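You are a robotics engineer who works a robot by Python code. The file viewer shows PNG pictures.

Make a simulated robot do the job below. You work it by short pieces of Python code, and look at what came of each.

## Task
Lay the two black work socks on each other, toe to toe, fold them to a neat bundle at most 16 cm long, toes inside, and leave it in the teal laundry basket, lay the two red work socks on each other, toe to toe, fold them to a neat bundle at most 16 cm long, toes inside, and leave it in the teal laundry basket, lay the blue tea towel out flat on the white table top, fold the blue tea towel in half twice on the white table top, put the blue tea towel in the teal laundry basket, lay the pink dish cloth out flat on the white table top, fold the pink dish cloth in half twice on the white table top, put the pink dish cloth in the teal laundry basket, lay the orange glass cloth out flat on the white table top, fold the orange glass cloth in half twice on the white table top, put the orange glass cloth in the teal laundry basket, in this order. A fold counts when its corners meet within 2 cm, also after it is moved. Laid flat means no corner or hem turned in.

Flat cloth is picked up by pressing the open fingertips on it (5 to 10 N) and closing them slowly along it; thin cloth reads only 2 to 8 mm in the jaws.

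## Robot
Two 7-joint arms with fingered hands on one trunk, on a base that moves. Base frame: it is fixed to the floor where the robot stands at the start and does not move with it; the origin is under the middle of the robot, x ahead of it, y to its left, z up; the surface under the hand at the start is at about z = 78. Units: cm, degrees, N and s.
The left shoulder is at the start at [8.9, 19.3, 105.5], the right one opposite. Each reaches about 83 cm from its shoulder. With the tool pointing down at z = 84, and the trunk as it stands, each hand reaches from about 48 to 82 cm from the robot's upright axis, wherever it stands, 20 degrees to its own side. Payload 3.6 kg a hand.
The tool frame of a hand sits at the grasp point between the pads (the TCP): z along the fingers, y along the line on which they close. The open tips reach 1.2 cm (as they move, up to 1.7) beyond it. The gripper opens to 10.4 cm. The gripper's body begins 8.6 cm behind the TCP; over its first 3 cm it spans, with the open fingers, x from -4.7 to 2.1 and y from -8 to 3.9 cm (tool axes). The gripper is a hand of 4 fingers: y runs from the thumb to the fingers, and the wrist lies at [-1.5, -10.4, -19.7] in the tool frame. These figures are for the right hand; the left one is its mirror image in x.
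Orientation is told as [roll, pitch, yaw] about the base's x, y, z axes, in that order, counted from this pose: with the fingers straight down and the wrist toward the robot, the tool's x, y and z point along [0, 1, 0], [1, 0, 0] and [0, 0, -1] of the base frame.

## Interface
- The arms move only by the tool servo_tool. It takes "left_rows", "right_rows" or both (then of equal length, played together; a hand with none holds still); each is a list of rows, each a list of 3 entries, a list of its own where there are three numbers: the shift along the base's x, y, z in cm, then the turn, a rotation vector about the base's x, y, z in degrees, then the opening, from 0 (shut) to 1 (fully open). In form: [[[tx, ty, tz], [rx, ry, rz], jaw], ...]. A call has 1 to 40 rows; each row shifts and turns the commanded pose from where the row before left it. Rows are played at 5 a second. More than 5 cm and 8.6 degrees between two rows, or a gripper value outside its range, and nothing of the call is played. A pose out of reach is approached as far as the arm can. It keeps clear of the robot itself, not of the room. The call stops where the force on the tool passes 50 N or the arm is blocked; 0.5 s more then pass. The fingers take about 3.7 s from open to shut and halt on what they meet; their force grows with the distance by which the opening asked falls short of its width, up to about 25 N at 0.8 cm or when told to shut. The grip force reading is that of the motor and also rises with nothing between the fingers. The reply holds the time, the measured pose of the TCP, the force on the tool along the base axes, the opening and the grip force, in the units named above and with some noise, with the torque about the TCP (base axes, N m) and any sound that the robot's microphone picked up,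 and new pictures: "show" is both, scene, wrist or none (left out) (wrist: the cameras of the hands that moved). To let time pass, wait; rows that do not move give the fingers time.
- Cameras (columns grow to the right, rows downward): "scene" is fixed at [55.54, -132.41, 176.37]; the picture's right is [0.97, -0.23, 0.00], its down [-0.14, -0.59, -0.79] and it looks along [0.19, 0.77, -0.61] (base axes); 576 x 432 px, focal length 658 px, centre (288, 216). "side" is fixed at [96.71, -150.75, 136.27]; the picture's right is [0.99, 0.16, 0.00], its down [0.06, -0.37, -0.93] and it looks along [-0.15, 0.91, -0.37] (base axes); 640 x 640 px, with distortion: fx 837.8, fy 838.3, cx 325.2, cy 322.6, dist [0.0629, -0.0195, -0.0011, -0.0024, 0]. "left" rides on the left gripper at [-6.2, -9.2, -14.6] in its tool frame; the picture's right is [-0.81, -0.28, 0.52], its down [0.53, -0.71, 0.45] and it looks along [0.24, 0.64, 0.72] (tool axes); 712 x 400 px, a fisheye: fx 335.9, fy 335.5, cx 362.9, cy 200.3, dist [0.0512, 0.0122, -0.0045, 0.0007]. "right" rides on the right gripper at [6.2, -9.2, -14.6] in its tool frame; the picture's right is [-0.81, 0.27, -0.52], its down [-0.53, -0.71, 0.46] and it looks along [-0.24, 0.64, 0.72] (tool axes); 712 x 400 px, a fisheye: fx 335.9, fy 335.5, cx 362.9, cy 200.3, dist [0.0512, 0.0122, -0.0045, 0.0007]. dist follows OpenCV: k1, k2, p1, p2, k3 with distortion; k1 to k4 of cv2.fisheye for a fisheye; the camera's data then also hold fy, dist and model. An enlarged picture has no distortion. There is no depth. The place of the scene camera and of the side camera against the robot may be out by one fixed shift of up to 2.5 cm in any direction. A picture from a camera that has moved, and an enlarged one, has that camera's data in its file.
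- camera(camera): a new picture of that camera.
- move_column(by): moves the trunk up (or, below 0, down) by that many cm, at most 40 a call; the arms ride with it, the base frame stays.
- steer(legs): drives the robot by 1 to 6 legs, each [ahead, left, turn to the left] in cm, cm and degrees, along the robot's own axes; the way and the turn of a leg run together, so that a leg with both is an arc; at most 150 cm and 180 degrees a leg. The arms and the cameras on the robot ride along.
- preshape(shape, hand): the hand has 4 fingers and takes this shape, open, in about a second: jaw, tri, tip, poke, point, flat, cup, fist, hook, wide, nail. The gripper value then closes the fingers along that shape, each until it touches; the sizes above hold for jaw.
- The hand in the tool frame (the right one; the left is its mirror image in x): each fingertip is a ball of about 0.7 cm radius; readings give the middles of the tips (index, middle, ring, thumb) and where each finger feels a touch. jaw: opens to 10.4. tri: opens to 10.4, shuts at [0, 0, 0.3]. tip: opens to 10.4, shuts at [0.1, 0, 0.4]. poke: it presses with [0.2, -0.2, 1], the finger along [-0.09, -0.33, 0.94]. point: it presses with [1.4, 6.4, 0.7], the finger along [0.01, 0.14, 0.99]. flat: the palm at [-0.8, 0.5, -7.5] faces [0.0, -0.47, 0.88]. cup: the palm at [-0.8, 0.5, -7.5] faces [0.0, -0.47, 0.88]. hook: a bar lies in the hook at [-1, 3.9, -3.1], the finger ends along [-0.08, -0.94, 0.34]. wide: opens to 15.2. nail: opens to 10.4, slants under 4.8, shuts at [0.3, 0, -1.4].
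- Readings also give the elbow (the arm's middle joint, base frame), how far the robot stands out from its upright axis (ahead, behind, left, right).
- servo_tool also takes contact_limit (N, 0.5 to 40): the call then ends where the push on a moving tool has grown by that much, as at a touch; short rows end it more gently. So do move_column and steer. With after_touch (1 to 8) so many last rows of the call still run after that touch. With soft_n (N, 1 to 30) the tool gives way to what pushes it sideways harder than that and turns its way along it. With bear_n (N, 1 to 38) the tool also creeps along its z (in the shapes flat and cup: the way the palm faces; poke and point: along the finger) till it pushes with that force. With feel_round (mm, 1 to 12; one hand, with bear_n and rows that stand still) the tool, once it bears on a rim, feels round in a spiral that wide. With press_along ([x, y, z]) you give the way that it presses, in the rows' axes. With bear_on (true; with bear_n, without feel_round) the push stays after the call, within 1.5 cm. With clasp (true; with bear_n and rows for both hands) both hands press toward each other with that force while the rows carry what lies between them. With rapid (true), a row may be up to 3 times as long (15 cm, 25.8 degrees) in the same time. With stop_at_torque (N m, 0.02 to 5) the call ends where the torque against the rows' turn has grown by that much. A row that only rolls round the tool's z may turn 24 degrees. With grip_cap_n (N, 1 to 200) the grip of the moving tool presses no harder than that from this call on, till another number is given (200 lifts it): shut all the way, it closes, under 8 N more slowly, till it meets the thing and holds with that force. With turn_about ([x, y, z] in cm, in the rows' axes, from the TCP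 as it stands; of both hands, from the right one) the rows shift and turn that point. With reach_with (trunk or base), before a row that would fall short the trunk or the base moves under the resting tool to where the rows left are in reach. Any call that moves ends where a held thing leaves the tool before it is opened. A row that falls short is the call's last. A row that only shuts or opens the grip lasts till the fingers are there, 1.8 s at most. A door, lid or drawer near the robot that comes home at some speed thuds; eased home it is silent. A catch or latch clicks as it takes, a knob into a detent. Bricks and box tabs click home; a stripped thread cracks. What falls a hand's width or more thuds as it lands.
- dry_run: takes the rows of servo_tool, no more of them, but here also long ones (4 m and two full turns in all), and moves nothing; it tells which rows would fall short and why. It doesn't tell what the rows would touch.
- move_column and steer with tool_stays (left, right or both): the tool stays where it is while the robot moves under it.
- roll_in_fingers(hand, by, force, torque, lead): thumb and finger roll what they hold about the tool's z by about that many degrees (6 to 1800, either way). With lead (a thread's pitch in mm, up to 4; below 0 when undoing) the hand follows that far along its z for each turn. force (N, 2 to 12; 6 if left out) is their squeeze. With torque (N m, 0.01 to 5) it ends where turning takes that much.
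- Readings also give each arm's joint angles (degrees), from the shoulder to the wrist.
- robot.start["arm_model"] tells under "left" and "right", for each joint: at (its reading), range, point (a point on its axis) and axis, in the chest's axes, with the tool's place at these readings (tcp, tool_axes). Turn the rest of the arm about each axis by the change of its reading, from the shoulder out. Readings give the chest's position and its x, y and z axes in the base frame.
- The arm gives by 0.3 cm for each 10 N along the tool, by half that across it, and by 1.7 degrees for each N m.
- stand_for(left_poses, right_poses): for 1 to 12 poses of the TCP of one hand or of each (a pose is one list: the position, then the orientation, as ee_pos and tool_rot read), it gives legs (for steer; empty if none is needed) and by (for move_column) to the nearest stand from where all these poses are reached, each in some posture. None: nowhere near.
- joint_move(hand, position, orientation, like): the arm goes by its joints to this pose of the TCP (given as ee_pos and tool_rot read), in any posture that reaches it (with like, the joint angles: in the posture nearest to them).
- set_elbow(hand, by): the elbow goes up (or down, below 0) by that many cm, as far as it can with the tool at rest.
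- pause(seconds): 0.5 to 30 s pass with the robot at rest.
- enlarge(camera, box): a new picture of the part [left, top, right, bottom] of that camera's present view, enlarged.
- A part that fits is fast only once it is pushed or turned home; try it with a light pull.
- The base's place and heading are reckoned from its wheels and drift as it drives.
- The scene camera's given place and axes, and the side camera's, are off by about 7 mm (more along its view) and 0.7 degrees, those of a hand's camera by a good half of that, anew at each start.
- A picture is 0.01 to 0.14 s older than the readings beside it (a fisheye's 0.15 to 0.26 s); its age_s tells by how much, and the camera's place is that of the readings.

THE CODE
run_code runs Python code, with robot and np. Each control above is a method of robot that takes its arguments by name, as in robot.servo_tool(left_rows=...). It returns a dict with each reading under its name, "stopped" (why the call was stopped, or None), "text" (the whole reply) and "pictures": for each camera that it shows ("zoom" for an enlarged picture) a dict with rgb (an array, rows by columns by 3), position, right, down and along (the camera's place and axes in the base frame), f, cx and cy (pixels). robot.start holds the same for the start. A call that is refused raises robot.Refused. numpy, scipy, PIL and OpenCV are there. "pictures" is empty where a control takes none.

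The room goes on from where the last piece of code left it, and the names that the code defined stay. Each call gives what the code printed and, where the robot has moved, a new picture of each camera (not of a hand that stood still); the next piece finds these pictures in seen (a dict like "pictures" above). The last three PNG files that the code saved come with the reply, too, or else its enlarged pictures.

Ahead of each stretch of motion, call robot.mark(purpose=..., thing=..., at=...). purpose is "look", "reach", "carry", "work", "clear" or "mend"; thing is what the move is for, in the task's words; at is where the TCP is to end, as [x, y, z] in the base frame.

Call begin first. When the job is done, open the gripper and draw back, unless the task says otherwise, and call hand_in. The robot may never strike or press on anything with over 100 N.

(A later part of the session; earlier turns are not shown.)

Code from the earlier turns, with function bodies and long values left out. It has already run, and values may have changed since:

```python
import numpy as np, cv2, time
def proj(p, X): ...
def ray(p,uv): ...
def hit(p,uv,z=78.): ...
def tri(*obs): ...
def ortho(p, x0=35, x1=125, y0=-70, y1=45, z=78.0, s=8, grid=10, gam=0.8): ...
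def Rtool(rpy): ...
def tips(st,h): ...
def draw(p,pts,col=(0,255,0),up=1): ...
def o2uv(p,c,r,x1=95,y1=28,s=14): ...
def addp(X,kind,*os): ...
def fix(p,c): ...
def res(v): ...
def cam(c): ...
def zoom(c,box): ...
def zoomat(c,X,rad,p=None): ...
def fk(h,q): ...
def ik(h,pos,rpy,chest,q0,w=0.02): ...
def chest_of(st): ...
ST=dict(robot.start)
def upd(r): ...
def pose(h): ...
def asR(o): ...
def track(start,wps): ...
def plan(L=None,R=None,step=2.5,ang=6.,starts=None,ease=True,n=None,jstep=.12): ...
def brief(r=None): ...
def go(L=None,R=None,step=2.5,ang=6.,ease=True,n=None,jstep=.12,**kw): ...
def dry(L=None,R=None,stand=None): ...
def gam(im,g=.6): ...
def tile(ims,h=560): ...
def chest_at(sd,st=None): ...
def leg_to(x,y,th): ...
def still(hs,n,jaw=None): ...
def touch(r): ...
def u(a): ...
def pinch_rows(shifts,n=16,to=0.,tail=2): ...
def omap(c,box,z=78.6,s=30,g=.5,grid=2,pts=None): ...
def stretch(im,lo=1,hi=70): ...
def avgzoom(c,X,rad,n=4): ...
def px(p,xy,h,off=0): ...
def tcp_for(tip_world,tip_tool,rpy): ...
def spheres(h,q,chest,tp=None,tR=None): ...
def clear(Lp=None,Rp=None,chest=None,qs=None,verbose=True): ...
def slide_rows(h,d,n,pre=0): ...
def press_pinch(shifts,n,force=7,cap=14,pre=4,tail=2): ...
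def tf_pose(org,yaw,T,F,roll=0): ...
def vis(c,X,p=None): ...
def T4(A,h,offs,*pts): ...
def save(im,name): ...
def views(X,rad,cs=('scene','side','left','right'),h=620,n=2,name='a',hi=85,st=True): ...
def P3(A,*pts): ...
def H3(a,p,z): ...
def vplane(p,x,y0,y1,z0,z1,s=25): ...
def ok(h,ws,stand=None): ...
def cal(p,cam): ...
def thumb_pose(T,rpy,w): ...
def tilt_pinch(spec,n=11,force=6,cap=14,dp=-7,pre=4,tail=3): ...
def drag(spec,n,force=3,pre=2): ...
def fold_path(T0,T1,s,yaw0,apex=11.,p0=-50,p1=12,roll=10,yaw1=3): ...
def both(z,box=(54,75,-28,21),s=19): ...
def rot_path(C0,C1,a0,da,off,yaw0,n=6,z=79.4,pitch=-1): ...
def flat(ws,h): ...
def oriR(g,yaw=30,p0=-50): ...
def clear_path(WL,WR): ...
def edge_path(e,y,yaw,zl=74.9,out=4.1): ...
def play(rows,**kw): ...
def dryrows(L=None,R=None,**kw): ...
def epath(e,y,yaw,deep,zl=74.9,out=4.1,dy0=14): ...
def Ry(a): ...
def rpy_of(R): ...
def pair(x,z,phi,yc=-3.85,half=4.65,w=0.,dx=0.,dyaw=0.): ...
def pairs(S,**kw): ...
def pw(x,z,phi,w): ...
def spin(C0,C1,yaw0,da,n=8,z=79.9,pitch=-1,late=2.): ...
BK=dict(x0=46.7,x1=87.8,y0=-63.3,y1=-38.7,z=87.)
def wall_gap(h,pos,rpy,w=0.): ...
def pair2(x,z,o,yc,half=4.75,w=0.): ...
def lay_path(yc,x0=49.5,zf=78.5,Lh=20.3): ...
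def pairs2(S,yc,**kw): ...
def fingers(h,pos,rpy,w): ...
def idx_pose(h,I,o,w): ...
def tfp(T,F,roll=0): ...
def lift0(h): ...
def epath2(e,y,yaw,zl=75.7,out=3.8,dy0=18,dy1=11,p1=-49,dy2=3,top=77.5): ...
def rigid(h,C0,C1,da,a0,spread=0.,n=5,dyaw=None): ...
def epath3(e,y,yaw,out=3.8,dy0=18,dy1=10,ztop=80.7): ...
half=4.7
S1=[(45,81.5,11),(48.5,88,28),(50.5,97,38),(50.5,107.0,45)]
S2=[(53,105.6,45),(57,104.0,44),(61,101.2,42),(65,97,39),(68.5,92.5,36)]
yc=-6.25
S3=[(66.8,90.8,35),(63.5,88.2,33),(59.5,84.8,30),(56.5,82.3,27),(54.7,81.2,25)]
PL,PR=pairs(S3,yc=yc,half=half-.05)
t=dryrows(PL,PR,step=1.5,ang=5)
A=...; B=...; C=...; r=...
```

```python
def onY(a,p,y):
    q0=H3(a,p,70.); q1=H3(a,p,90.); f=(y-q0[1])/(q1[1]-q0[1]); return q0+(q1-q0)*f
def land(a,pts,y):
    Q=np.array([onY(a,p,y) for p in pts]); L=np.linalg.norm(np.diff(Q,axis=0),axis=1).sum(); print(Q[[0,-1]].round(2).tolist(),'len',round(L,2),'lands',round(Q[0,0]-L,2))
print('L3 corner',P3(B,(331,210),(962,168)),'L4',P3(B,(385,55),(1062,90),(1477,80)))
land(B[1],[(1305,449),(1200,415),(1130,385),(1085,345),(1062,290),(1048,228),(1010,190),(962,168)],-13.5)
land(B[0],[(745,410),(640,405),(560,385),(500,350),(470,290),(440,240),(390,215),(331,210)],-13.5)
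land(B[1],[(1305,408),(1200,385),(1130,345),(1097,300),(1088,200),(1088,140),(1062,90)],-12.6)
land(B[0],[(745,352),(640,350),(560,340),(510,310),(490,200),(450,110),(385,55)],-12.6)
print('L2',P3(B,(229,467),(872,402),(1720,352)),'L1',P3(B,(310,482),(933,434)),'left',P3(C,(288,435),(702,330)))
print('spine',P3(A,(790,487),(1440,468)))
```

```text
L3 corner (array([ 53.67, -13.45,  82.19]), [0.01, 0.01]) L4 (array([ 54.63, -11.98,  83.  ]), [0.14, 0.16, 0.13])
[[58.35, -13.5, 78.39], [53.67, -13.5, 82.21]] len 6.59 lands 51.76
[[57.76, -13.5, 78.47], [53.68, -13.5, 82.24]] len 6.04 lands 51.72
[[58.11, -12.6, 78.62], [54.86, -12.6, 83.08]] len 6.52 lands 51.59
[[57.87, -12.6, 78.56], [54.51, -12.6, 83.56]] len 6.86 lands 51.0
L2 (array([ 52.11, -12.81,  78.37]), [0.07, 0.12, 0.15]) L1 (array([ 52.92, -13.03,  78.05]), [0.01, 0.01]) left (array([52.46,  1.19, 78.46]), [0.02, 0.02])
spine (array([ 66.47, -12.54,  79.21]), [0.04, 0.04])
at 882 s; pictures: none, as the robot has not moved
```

```python
robot.mark(purpose='work',thing='pink dish cloth',at=[56.3,-10.9,81.8])
yc=-6.4
S3=[(58.5,85.5,28),(63.8,88.6,32),(63.6,87.2,32),(60.8,84.6,30),(57.7,82.2,27),(55.8,81.1,25)]
PL,PR=pairs(S3,yc=yc,half=half-.05)
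r=go(PL,PR,step=1.6,ang=5); touch(r)
A=views([60,-6,80],11,cs=('scene','side'),name='a',h=700,n=1,st=False)
B=views([54,-12,80],4.,cs=('scene','side','left'),name='b',h=560,n=2,st=False)
```

```text
t=885.7 stopped=None
 L pos[56.41, -1.88, 81.69] rot[-13.9, -27.9, -21.9] F[0.0, -0.4, -0.2] w=0.0 gf=9.6 elbow[24.6, 31.1, 82.6]
 R pos[56.33, -10.92, 81.63] rot[13.9, -27.6, 21.8] F[-1.0, -0.6, 0.8] w=0.0 gf=10.1 elbow[24.0, -45.8, 90.2]
   left_fingertips: [[-0.62, 0.46, 0.41], [1.06, 0.27, 0.29], [2.71, 0.02, 0.08], [0.13, -0.89, 0.39]]
   right_fingertips: [[0.55, 0.33, 0.46], [-1.12, 0.23, 0.43], [-2.75, 0.06, 0.06], [0.03, -1.09, 0.36]]
at 886 s; pictures: scene, right, left, side, a.png, b.png
```

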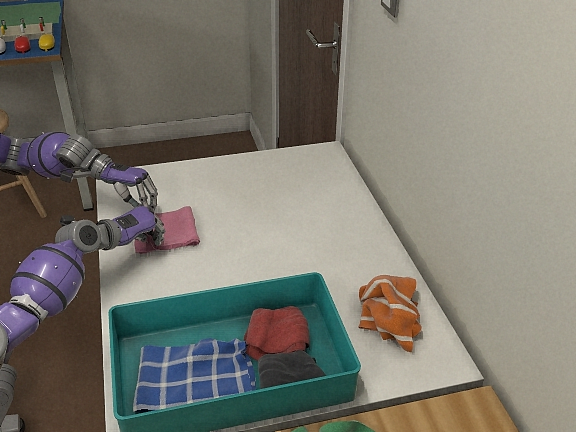

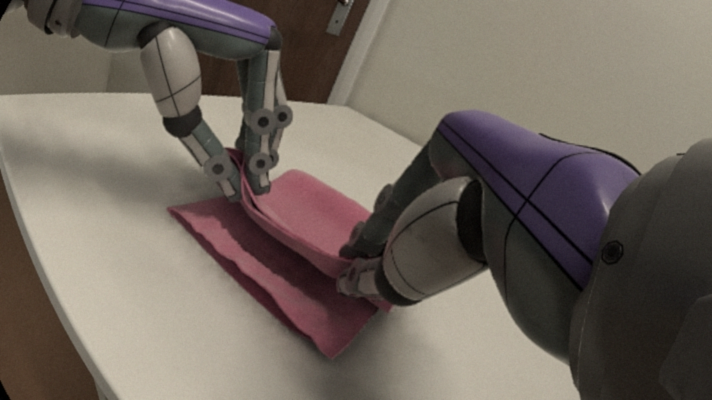

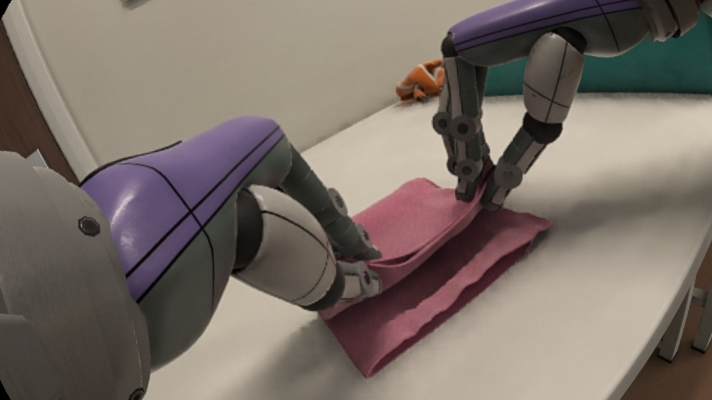

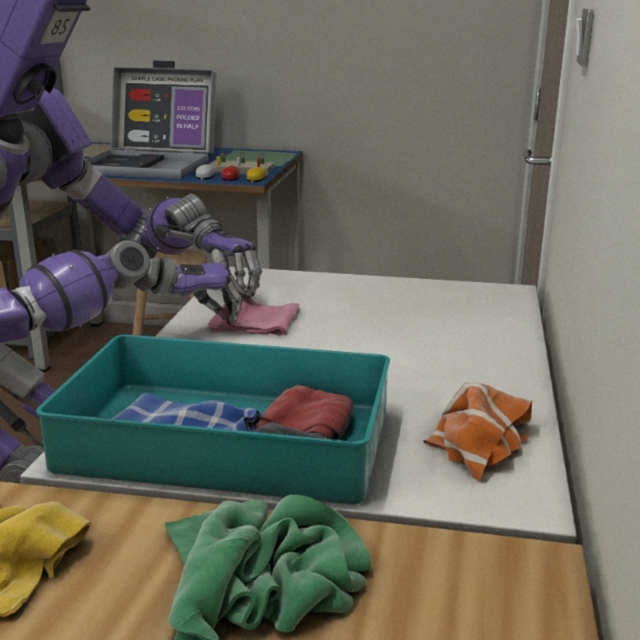

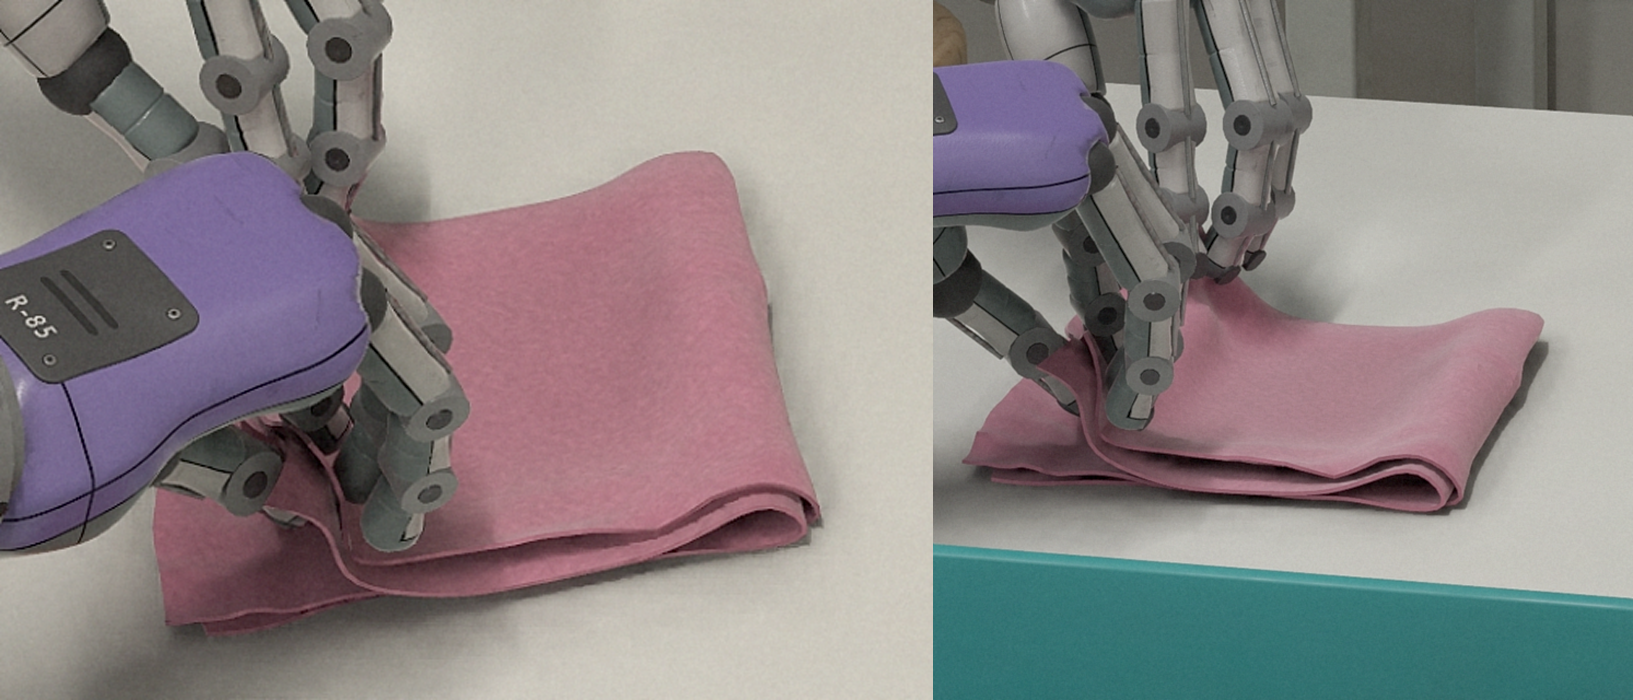

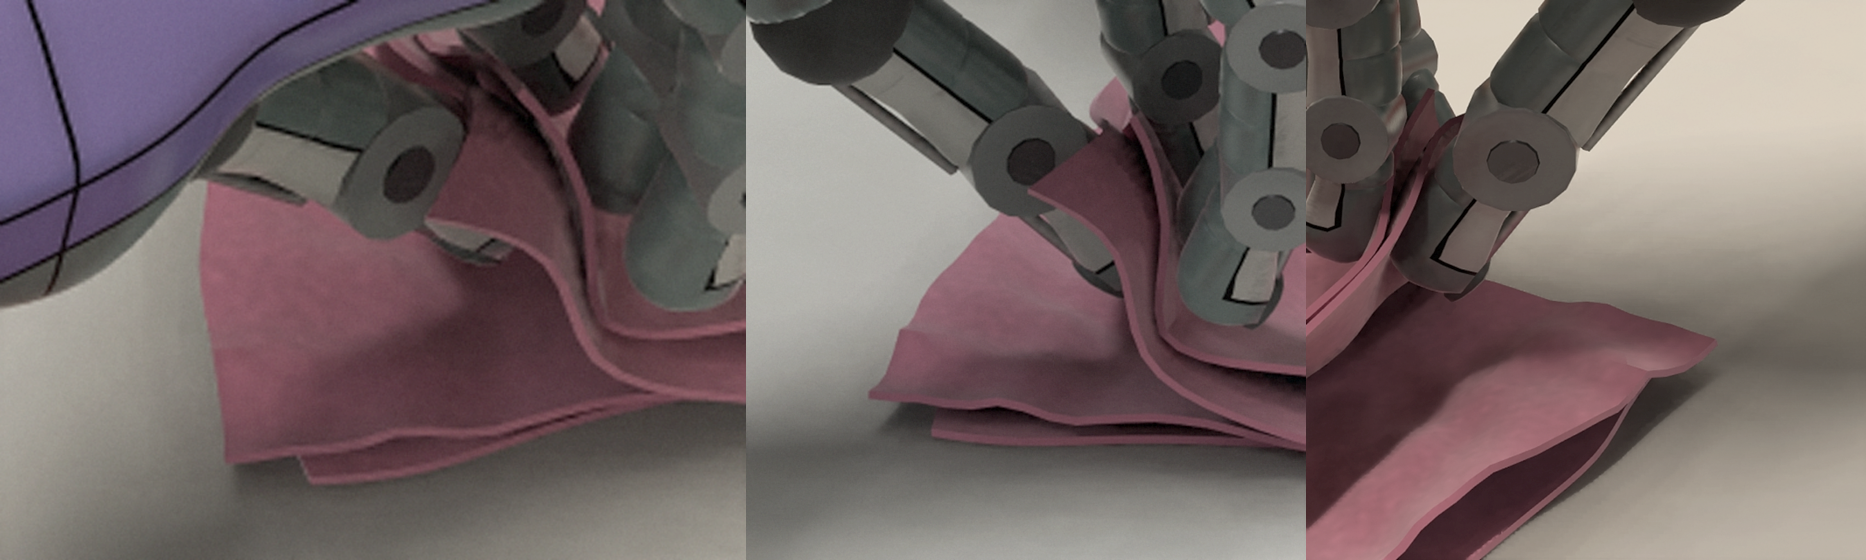

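```python
land(B[1],[(1305,447),(1240,420),(1180,385),(1145,345),(1127,290),(1110,240),(1075,212),(1030,192)],-13.6)
land(B[0],[(745,398),(660,392),(600,358),(565,300),(540,255),(490,228),(427,221)],-13.6)
land(B[1],[(1305,375),(1230,364),(1180,348),(1160,320),(1165,230),(1160,170),(1135,112)],-12.5)
def release_back(w_list,dz,dphi,dx=None):
    """open with the index tip fixed (+dz), turning by dphi about y"""
    out={}
    for h in ('left','right'):
        p=np.array(ST[h+'_ee_pos']); R0=asR(ST[h+'_tool_rot']); m=1 if h=='right' else -1
        I=p+R0@np.array([.6*m,.45,.4]); ws=[]
        for k,(w,z,f) in enumerate(zip(w_list,dz,dphi)):
            o=rpy_of(Ry(f)@R0); ws.append(idx_pose(h,I+[0 if dx is None else dx[k],0,z],o,w))
        out[h]=ws
    return out['left'],out['right']
WL,WR=release_back([1.5,3.2,4.5],[.5,1.0,1.8],[3,7,11],[.1,.1,0])
for w in WR: print(np.round(w[1]),fingers('right',w[0],w[1],w[2]*10.45).tolist())
print(dryrows(WL,WR,step=1.,jstep=.07)); clear_path(WL,WR)
```

```text
[[58.38, -13.6, 78.47], [54.65, -13.6, 81.96]] len 5.49 lands 52.89
[[57.78, -13.6, 78.73], [54.67, -13.6, 81.95]] len 4.85 lands 52.93
[[58.1, -12.5, 79.07], [55.85, -12.5, 82.79]] len 5.37 lands 52.73
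[ 15. -25.  21.] [[56.7, -10.1, 82.1], [57.4, -11.6, 81.7], [58.1, -13.1, 81.7], [54.4, -11.6, 80.8], [58.9, -14.1, 85.4]]
[ 17. -21.  21.] [[56.7, -10.1, 82.6], [57.4, -11.6, 82.2], [58.1, -13.1, 82.1], [52.8, -12.2, 80.9], [58.9, -14.2, 85.6]]
[ 18. -17.  20.] [[56.6, -10.1, 83.4], [57.3, -11.6, 82.9], [58.0, -13.1, 82.8], [51.4, -12.6, 81.5], [58.7, -14.3, 86.2]]
N=8 every row is in reach
(4.2, 'fingers', 'fingers') (5.3, 'fingers', 'fingers') (6.0, 'fingers', 'fingers')
at 886 s; pictures: scene, side
```

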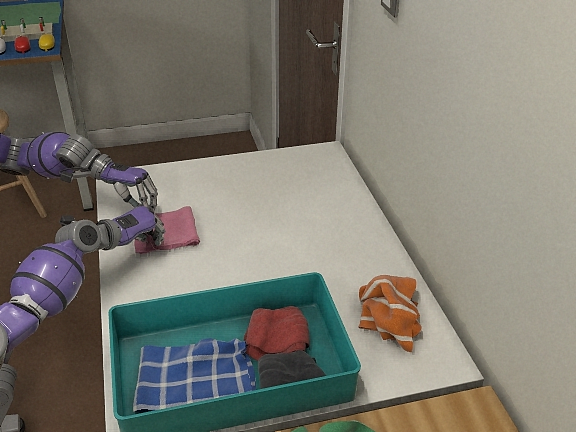

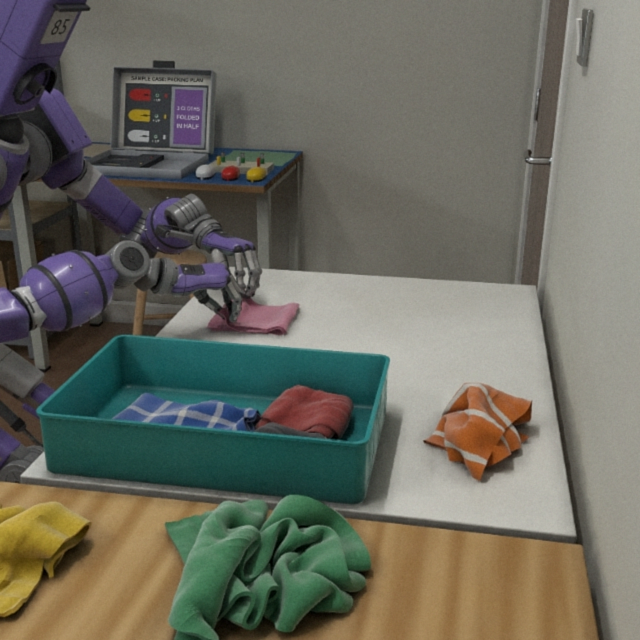

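```python
WL,WR=release_back([1.5,3.2,4.6],[.4,.9,1.6],[3,7,11],[-.1,-.2,-.3])
robot.mark(purpose='clear',thing='pink dish cloth',at=list(map(float,WR[-1][0])))
r=go(WL,WR,step=1.,jstep=.07)
A=views([60,-6,80],11,cs=('scene','side'),name='a',h=700,n=1,st=False)
B=views([53.5,-12,79.3],3.5,cs=('scene','side','left'),name='b',h=560,n=2,st=False)
C=views([53.5,0,79.3],3.5,cs=('left','right'),name='c',h=560,n=2,st=False)
```

```text
t=887.8 stopped=None
 L pos[53.83, -0.99, 82.5] rot[-18.4, -17.8, -20.0] F[0.1, 0.0, -0.2] w=4.34 gf=0.1 elbow[25.7, 32.0, 84.2]
 R pos[53.74, -11.73, 82.53] rot[17.9, -17.4, 20.2] F[-0.3, -0.6, 0.3] w=4.52 gf=0.0 elbow[24.6, -47.0, 93.1]
at 888 s; pictures: scene, right, left, side, a.png, b.png, c.png
```

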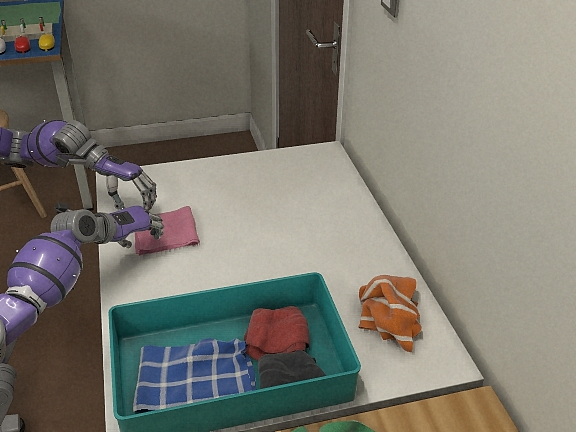

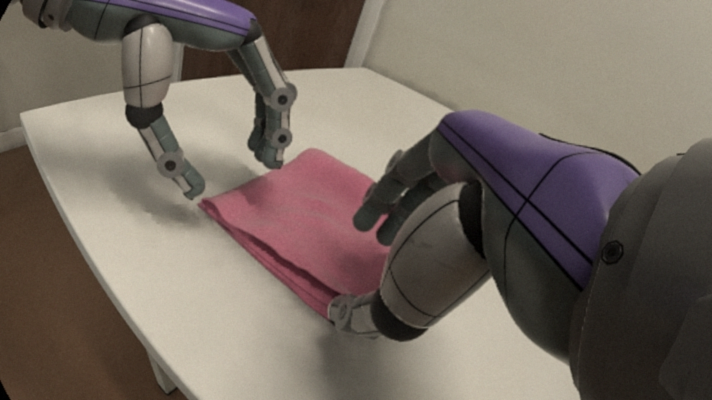

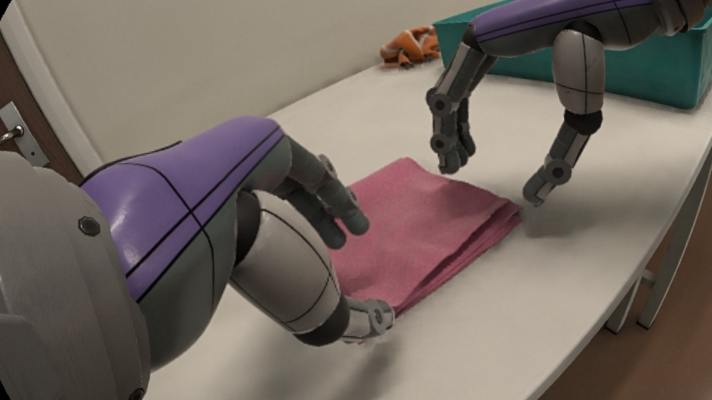

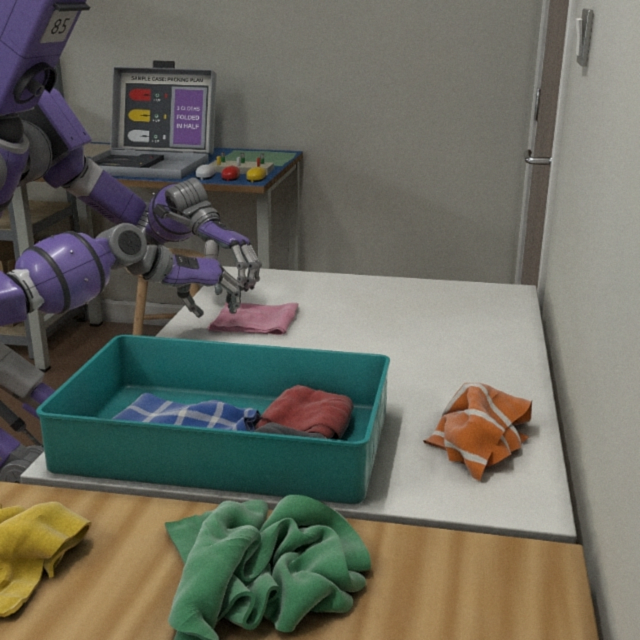

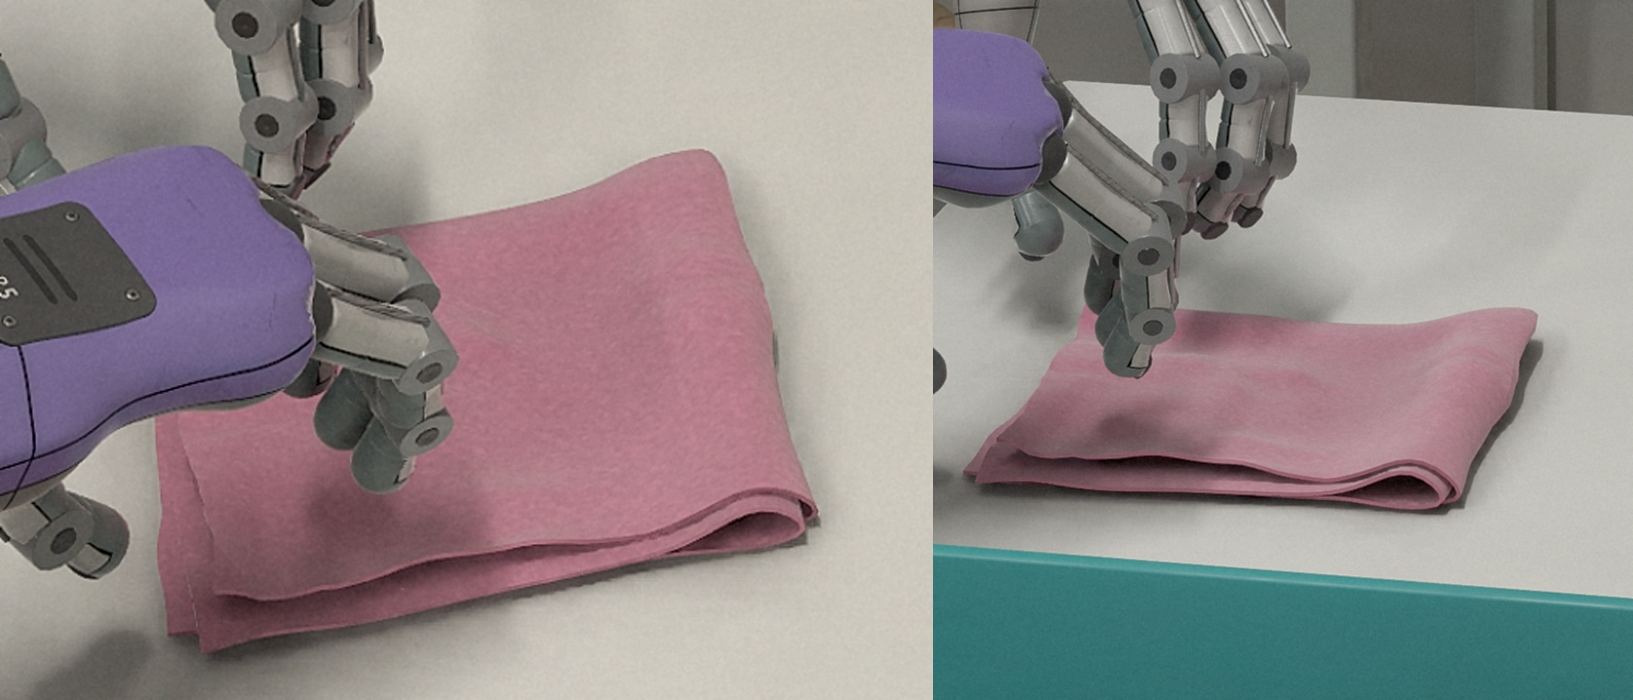

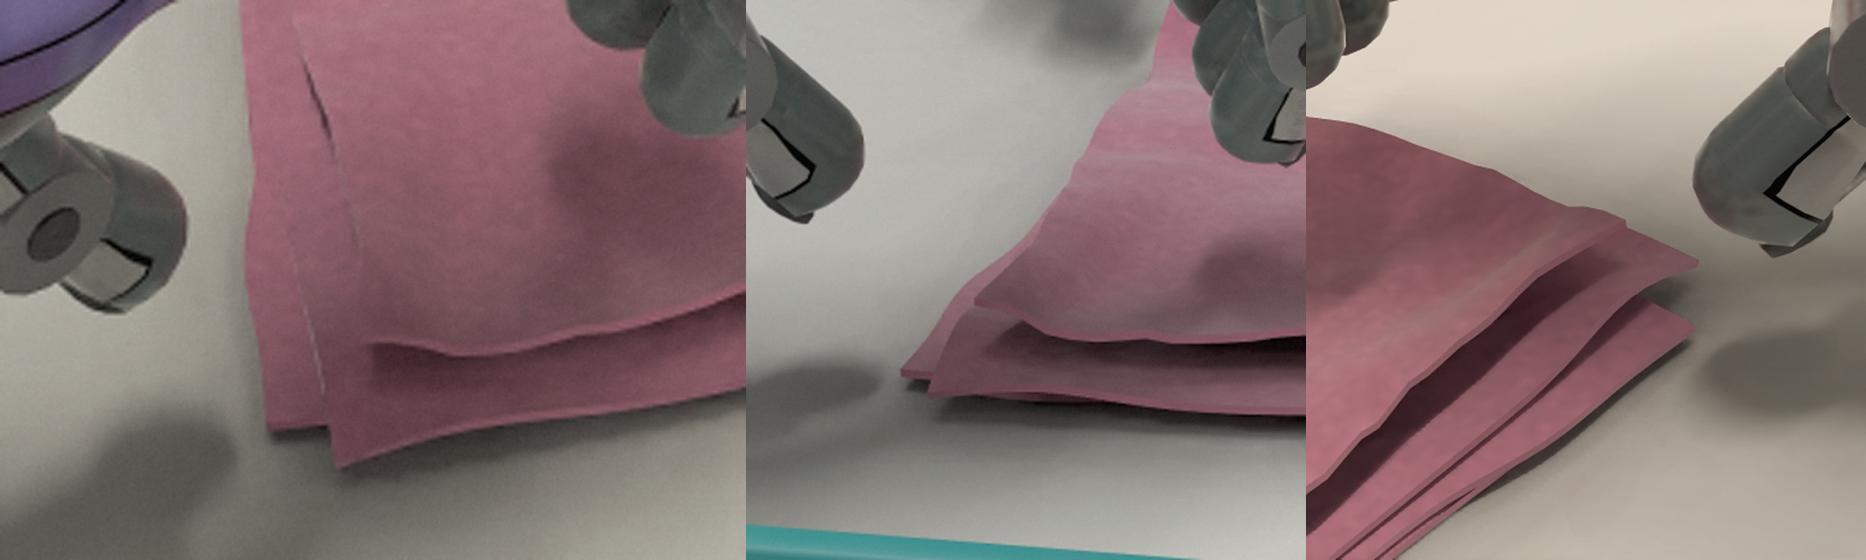

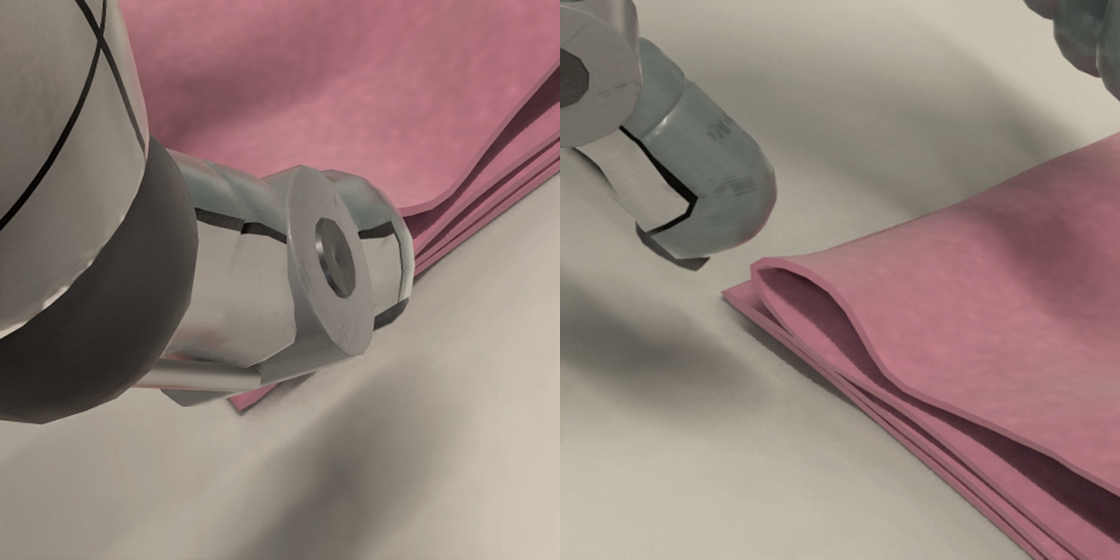

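```python
for n,p in (('L4',((372,343),(976,302),(1624,222))),('L3',((337,467),(931,396),(1697,263))),('L2',((268,429),(902,374),(1692,327)))): print(n,P3(B,*p))
print('left low',P3(C,(240,411),(724,294)))
print(BK)
save(np.hstack([omap('scene',(46,72,-20,8),z=78.8,s=26,g=.8,grid=5),omap('side',(46,72,-20,8),z=78.8,s=26,g=.8,grid=5)]),'c')
save(np.hstack([omap('scene',(42,92,-68,-34),z=80,s=18,g=.8,grid=5),omap('side',(42,92,-68,-34),z=80,s=18,g=.8,grid=5)]),'b')
```

```text
L4 (array([ 53.31, -13.07,  79.33]), [0.09, 0.16, 0.12])
L3 (array([ 52.81, -13.86,  78.28]), [0.06, 0.1, 0.13])
L2 (array([ 52.12, -12.85,  78.15]), [0.07, 0.12, 0.17])
left low (array([52.5 ,  1.29, 78.34]), [0.01, 0.01])
{'x0': 46.7, 'x1': 87.8, 'y0': -63.3, 'y1': -38.7, 'z': 87.0}
at 888 s; pictures: c.png, b.png
```

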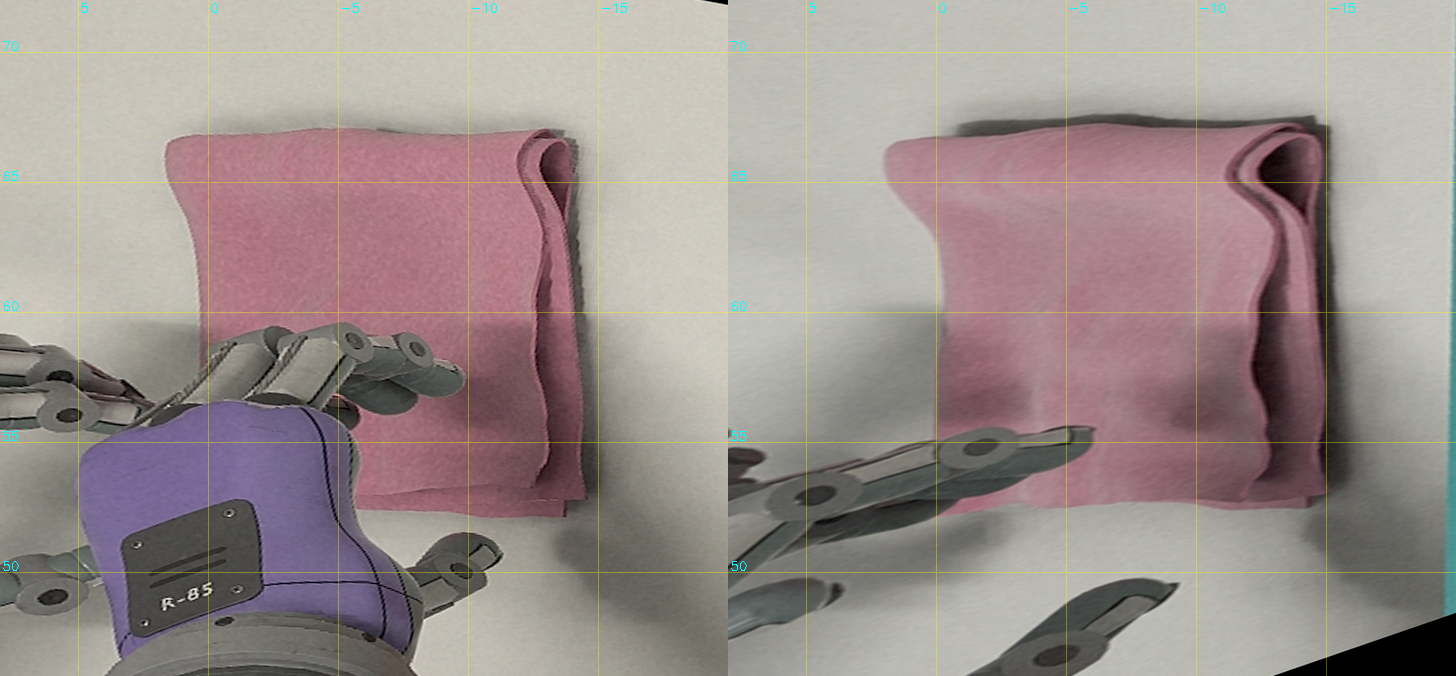

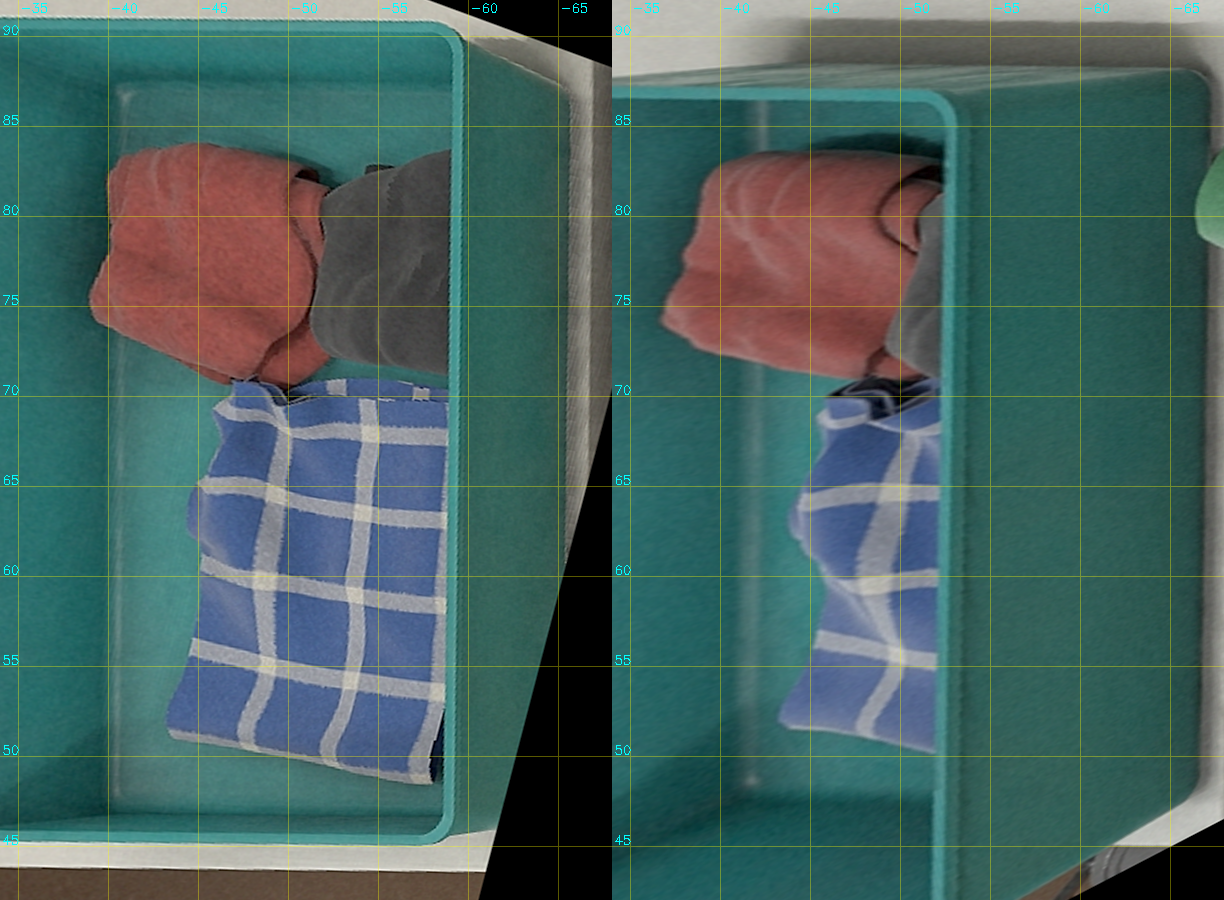

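```python
upd(robot.pause(seconds=1.2))
oR=[0,-2,28]
WL=[((52,2,85),[-12,-22,-30],.43),((46,5.5,84),[-3,-34,-45],.45),((42.2,6,82),[0,-40,-49],.46)]
WR=[((55,-9.5,84.5),[11,-11,23],.25),((56.4,-5.8,83.2),[1,-3,28],0),((56.4,-5.5,80.6),oR,0)]
t=dryrows(WL,WR,step=2.,ang=6); print(t); clear_path(WL,WR); clear(WL[-1][:2],((45.1,-5.5,79.5),oR))
if 'every' in t:
    robot.mark(purpose='reach',thing='pink dish cloth',at=[56.4,-5.5,79.5])
    r=go(WL,WR,step=2.,ang=6)
    r=go(None,[((56.4,-5.5,79.2),oR,0)],step=.35,ease=False,contact_limit=2); touch(r)
```

```text
N=10 every row is in reach
(5.4, 'fingers', 'fingers') (8.3, 'fingers', 'palm') (6.9, 'fingers', 'cam') 
gap (4.7, 'fingers', 'knuckle') lowest (83.5, 'right', 'knuckle') err 0.0 0.0
t=891.4 stopped=None
 L pos[42.12, 5.92, 82.08] rot[-0.1, -39.6, -48.8] F[0.1, -0.1, -0.2] w=4.73 gf=0.1 elbow[10.5, 44.1, 91.8]
 R pos[56.41, -5.5, 80.61] rot[0.6, -2.1, 28.1] F[0.2, 0.0, 0.3] w=0.0 gf=2.8 elbow[34.4, -37.4, 93.7]
t=893.1 stopped=stopped in row 5 (right hand): the force on the tool changed by as much as was asked; the commanded pose now lies on the row's line, as far along as the tool got
 L pos[42.1, 5.95, 82.05] rot[-0.2, -39.5, -48.7] F[0.2, 0.2, -0.1] w=4.73 gf=0.1 elbow[10.5, 44.1, 91.8]
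 R pos[56.41, -5.48, 79.63] rot[0.3, -1.8, 28.1] F[-0.2, -0.6, 0.8] w=0.0 gf=10.1 elbow[34.2, -37.2, 93.3]
   left_fingertips: [[-0.64, 3.1, 0.38], [1.05, 3.13, 0.46], [2.75, 3.24, -0.01], [-0.04, -3.21, 0.29]]
   right_fingertips: [[0.71, 0.18, 0.41], [-1.11, 0.03, 0.38], [-2.79, -0.17, 0.08], [0.02, -0.48, 0.21]]
   stopped in row 5 (right hand): the force on the tool changed by as much as was asked; the commanded pose now lies on the row's line, as far along as the tool got
at 893 s; pictures: scene, right, left, side
```

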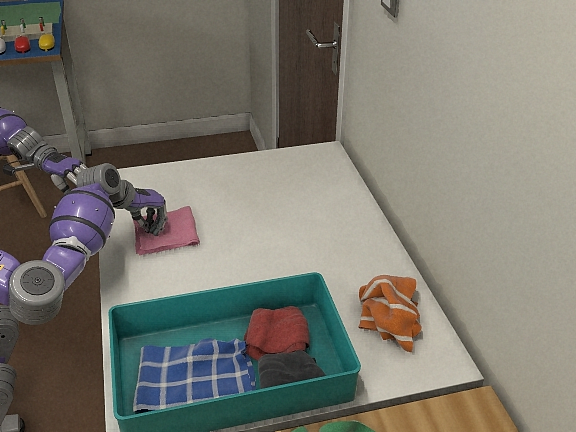

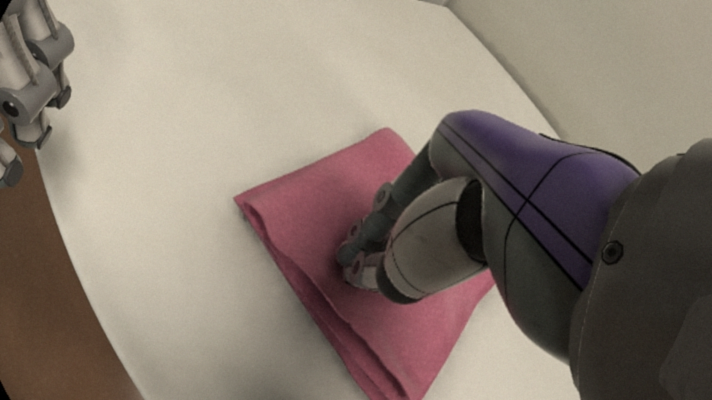

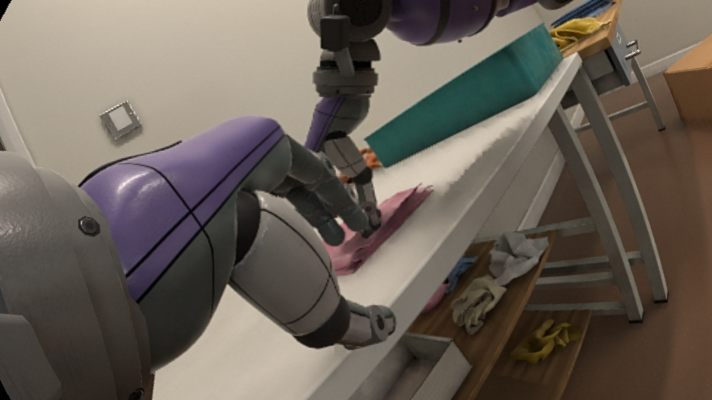

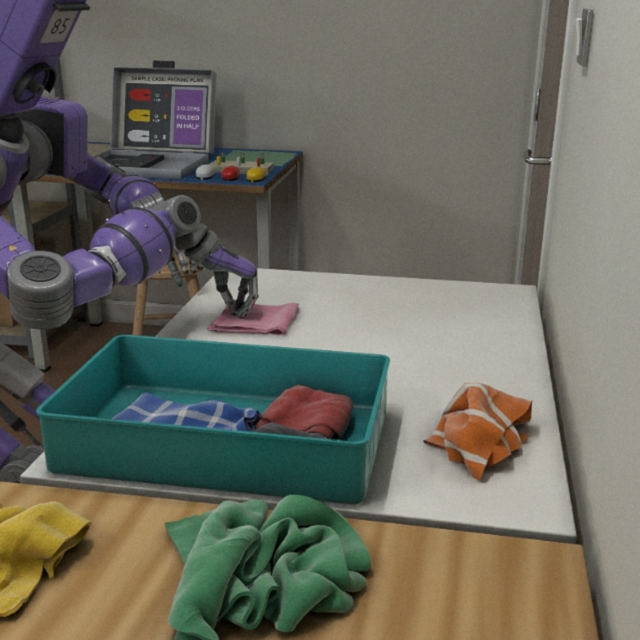

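```python
robot.mark(purpose='carry',thing='pink dish cloth',at=[45.1,-4.5,79.5])
r=drag({'right':(-5.5,.3)},n=7,force=3,pre=4)
B=views([48,-11.5,79.],3.5,cs=('scene','side','left'),name='b',h=560,n=2,st=False)
save(np.hstack([omap('scene',(38,66,-20,8),z=78.8,s=26,g=.8,grid=5),ortho(cam('right'),38,66,-20,8,z=79,s=26,grid=5)]),'c')
```

```text
t=895.8 stopped=None
 L pos[42.1, 5.96, 82.05] rot[-0.2, -39.5, -48.7] F[0.2, 0.2, -0.1] w=4.73 gf=0.1 elbow[10.5, 44.1, 91.8]
 R pos[50.93, -5.25, 79.53] rot[-0.2, -1.7, 28.1] F[0.9, -0.2, 3.6] w=0.0 gf=9.8 elbow[32.9, -38.4, 92.3]
at 896 s; pictures: scene, right, side, b.png, c.png
```

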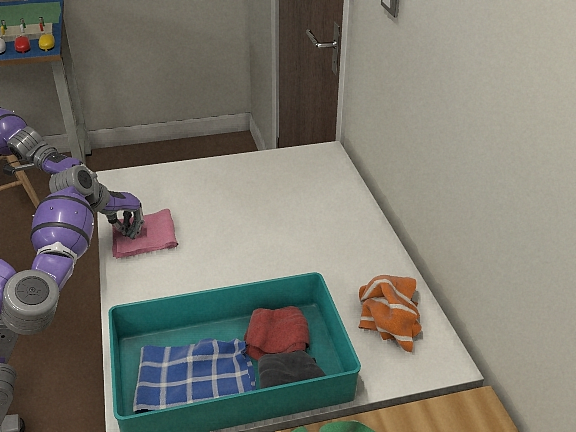

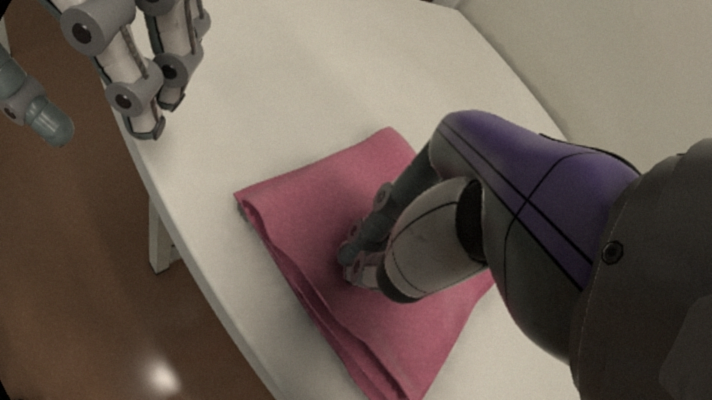

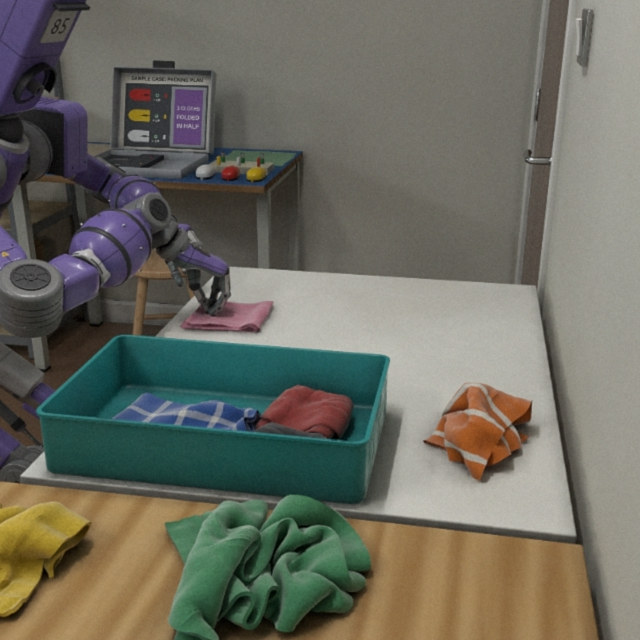

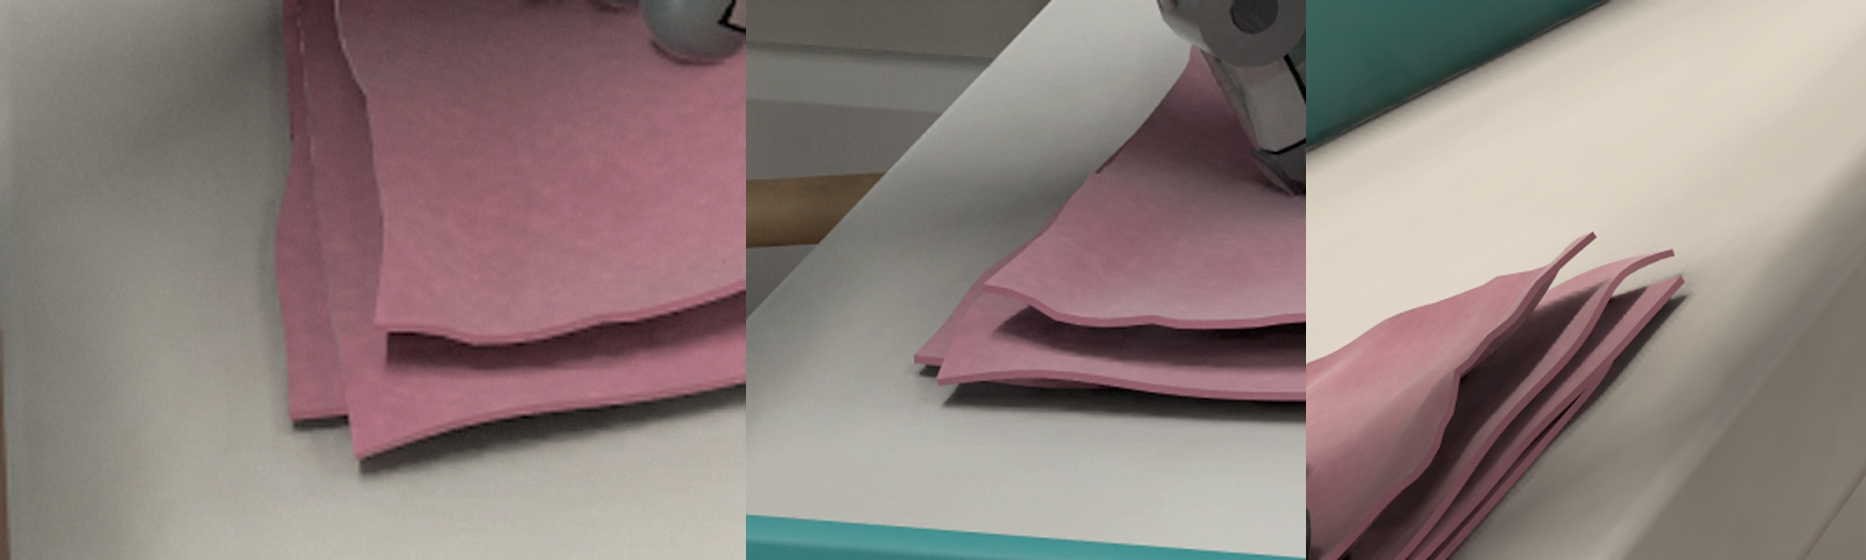

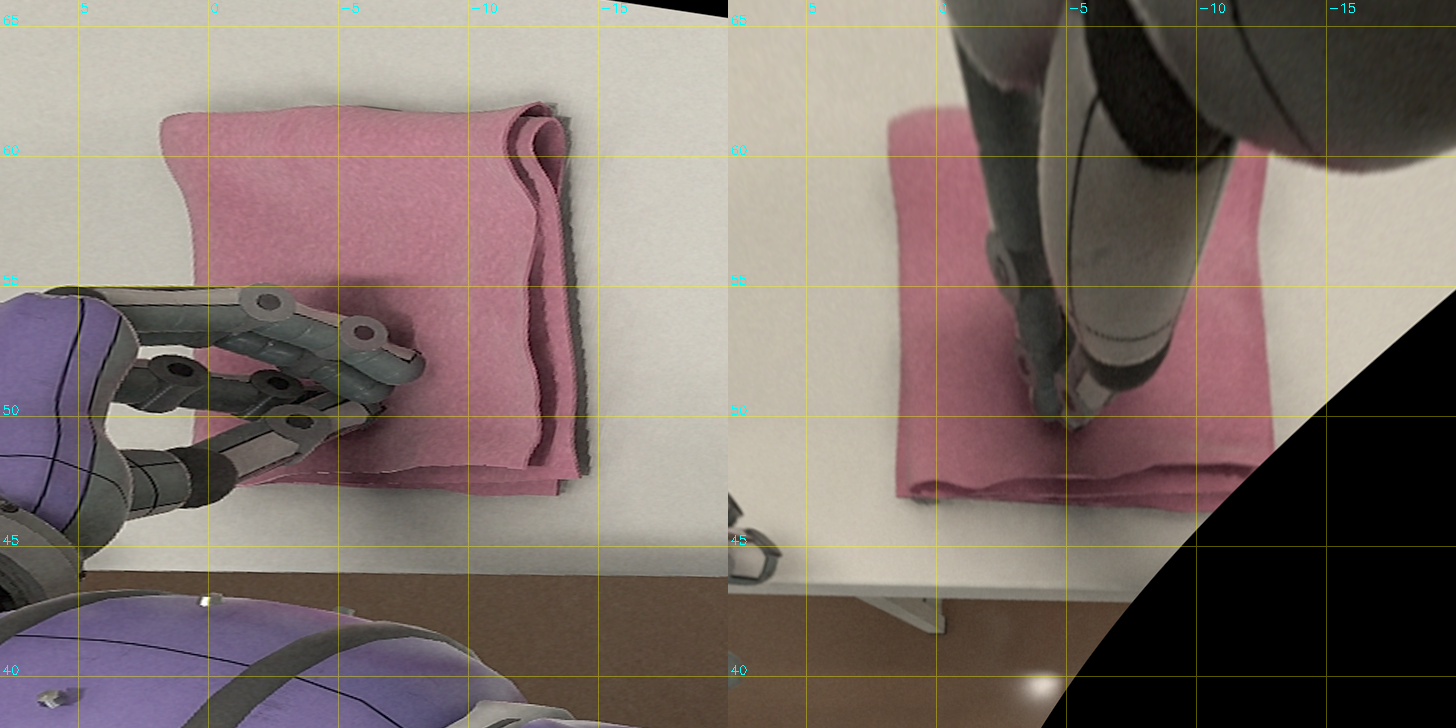

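```python
r=drag({'right':(-6.0,.3)},n=8,force=3,pre=0)
B=views([42.3,-11.5,78.2],3.5,cs=('scene','side','left','right'),name='b',h=560,n=2,st=False)
save(np.hstack([omap('scene',(36,62,-20,8),z=78.8,s=26,g=.8,grid=5),ortho(cam('right'),36,62,-20,8,z=78.6,s=26,grid=5)]),'c')
```

```text
t=897.9 stopped=None
 L pos[42.1, 5.96, 82.05] rot[-0.2, -39.5, -48.7] F[0.3, 0.2, -0.1] w=4.73 gf=0.0 elbow[10.5, 44.1, 91.8]
 R pos[44.92, -4.95, 79.52] rot[-0.2, -1.8, 28.1] F[0.8, -0.5, 3.4] w=0.0 gf=10.3 elbow[31.8, -39.0, 91.1]
at 898 s; pictures: scene, right, side, b.png, c.png
```

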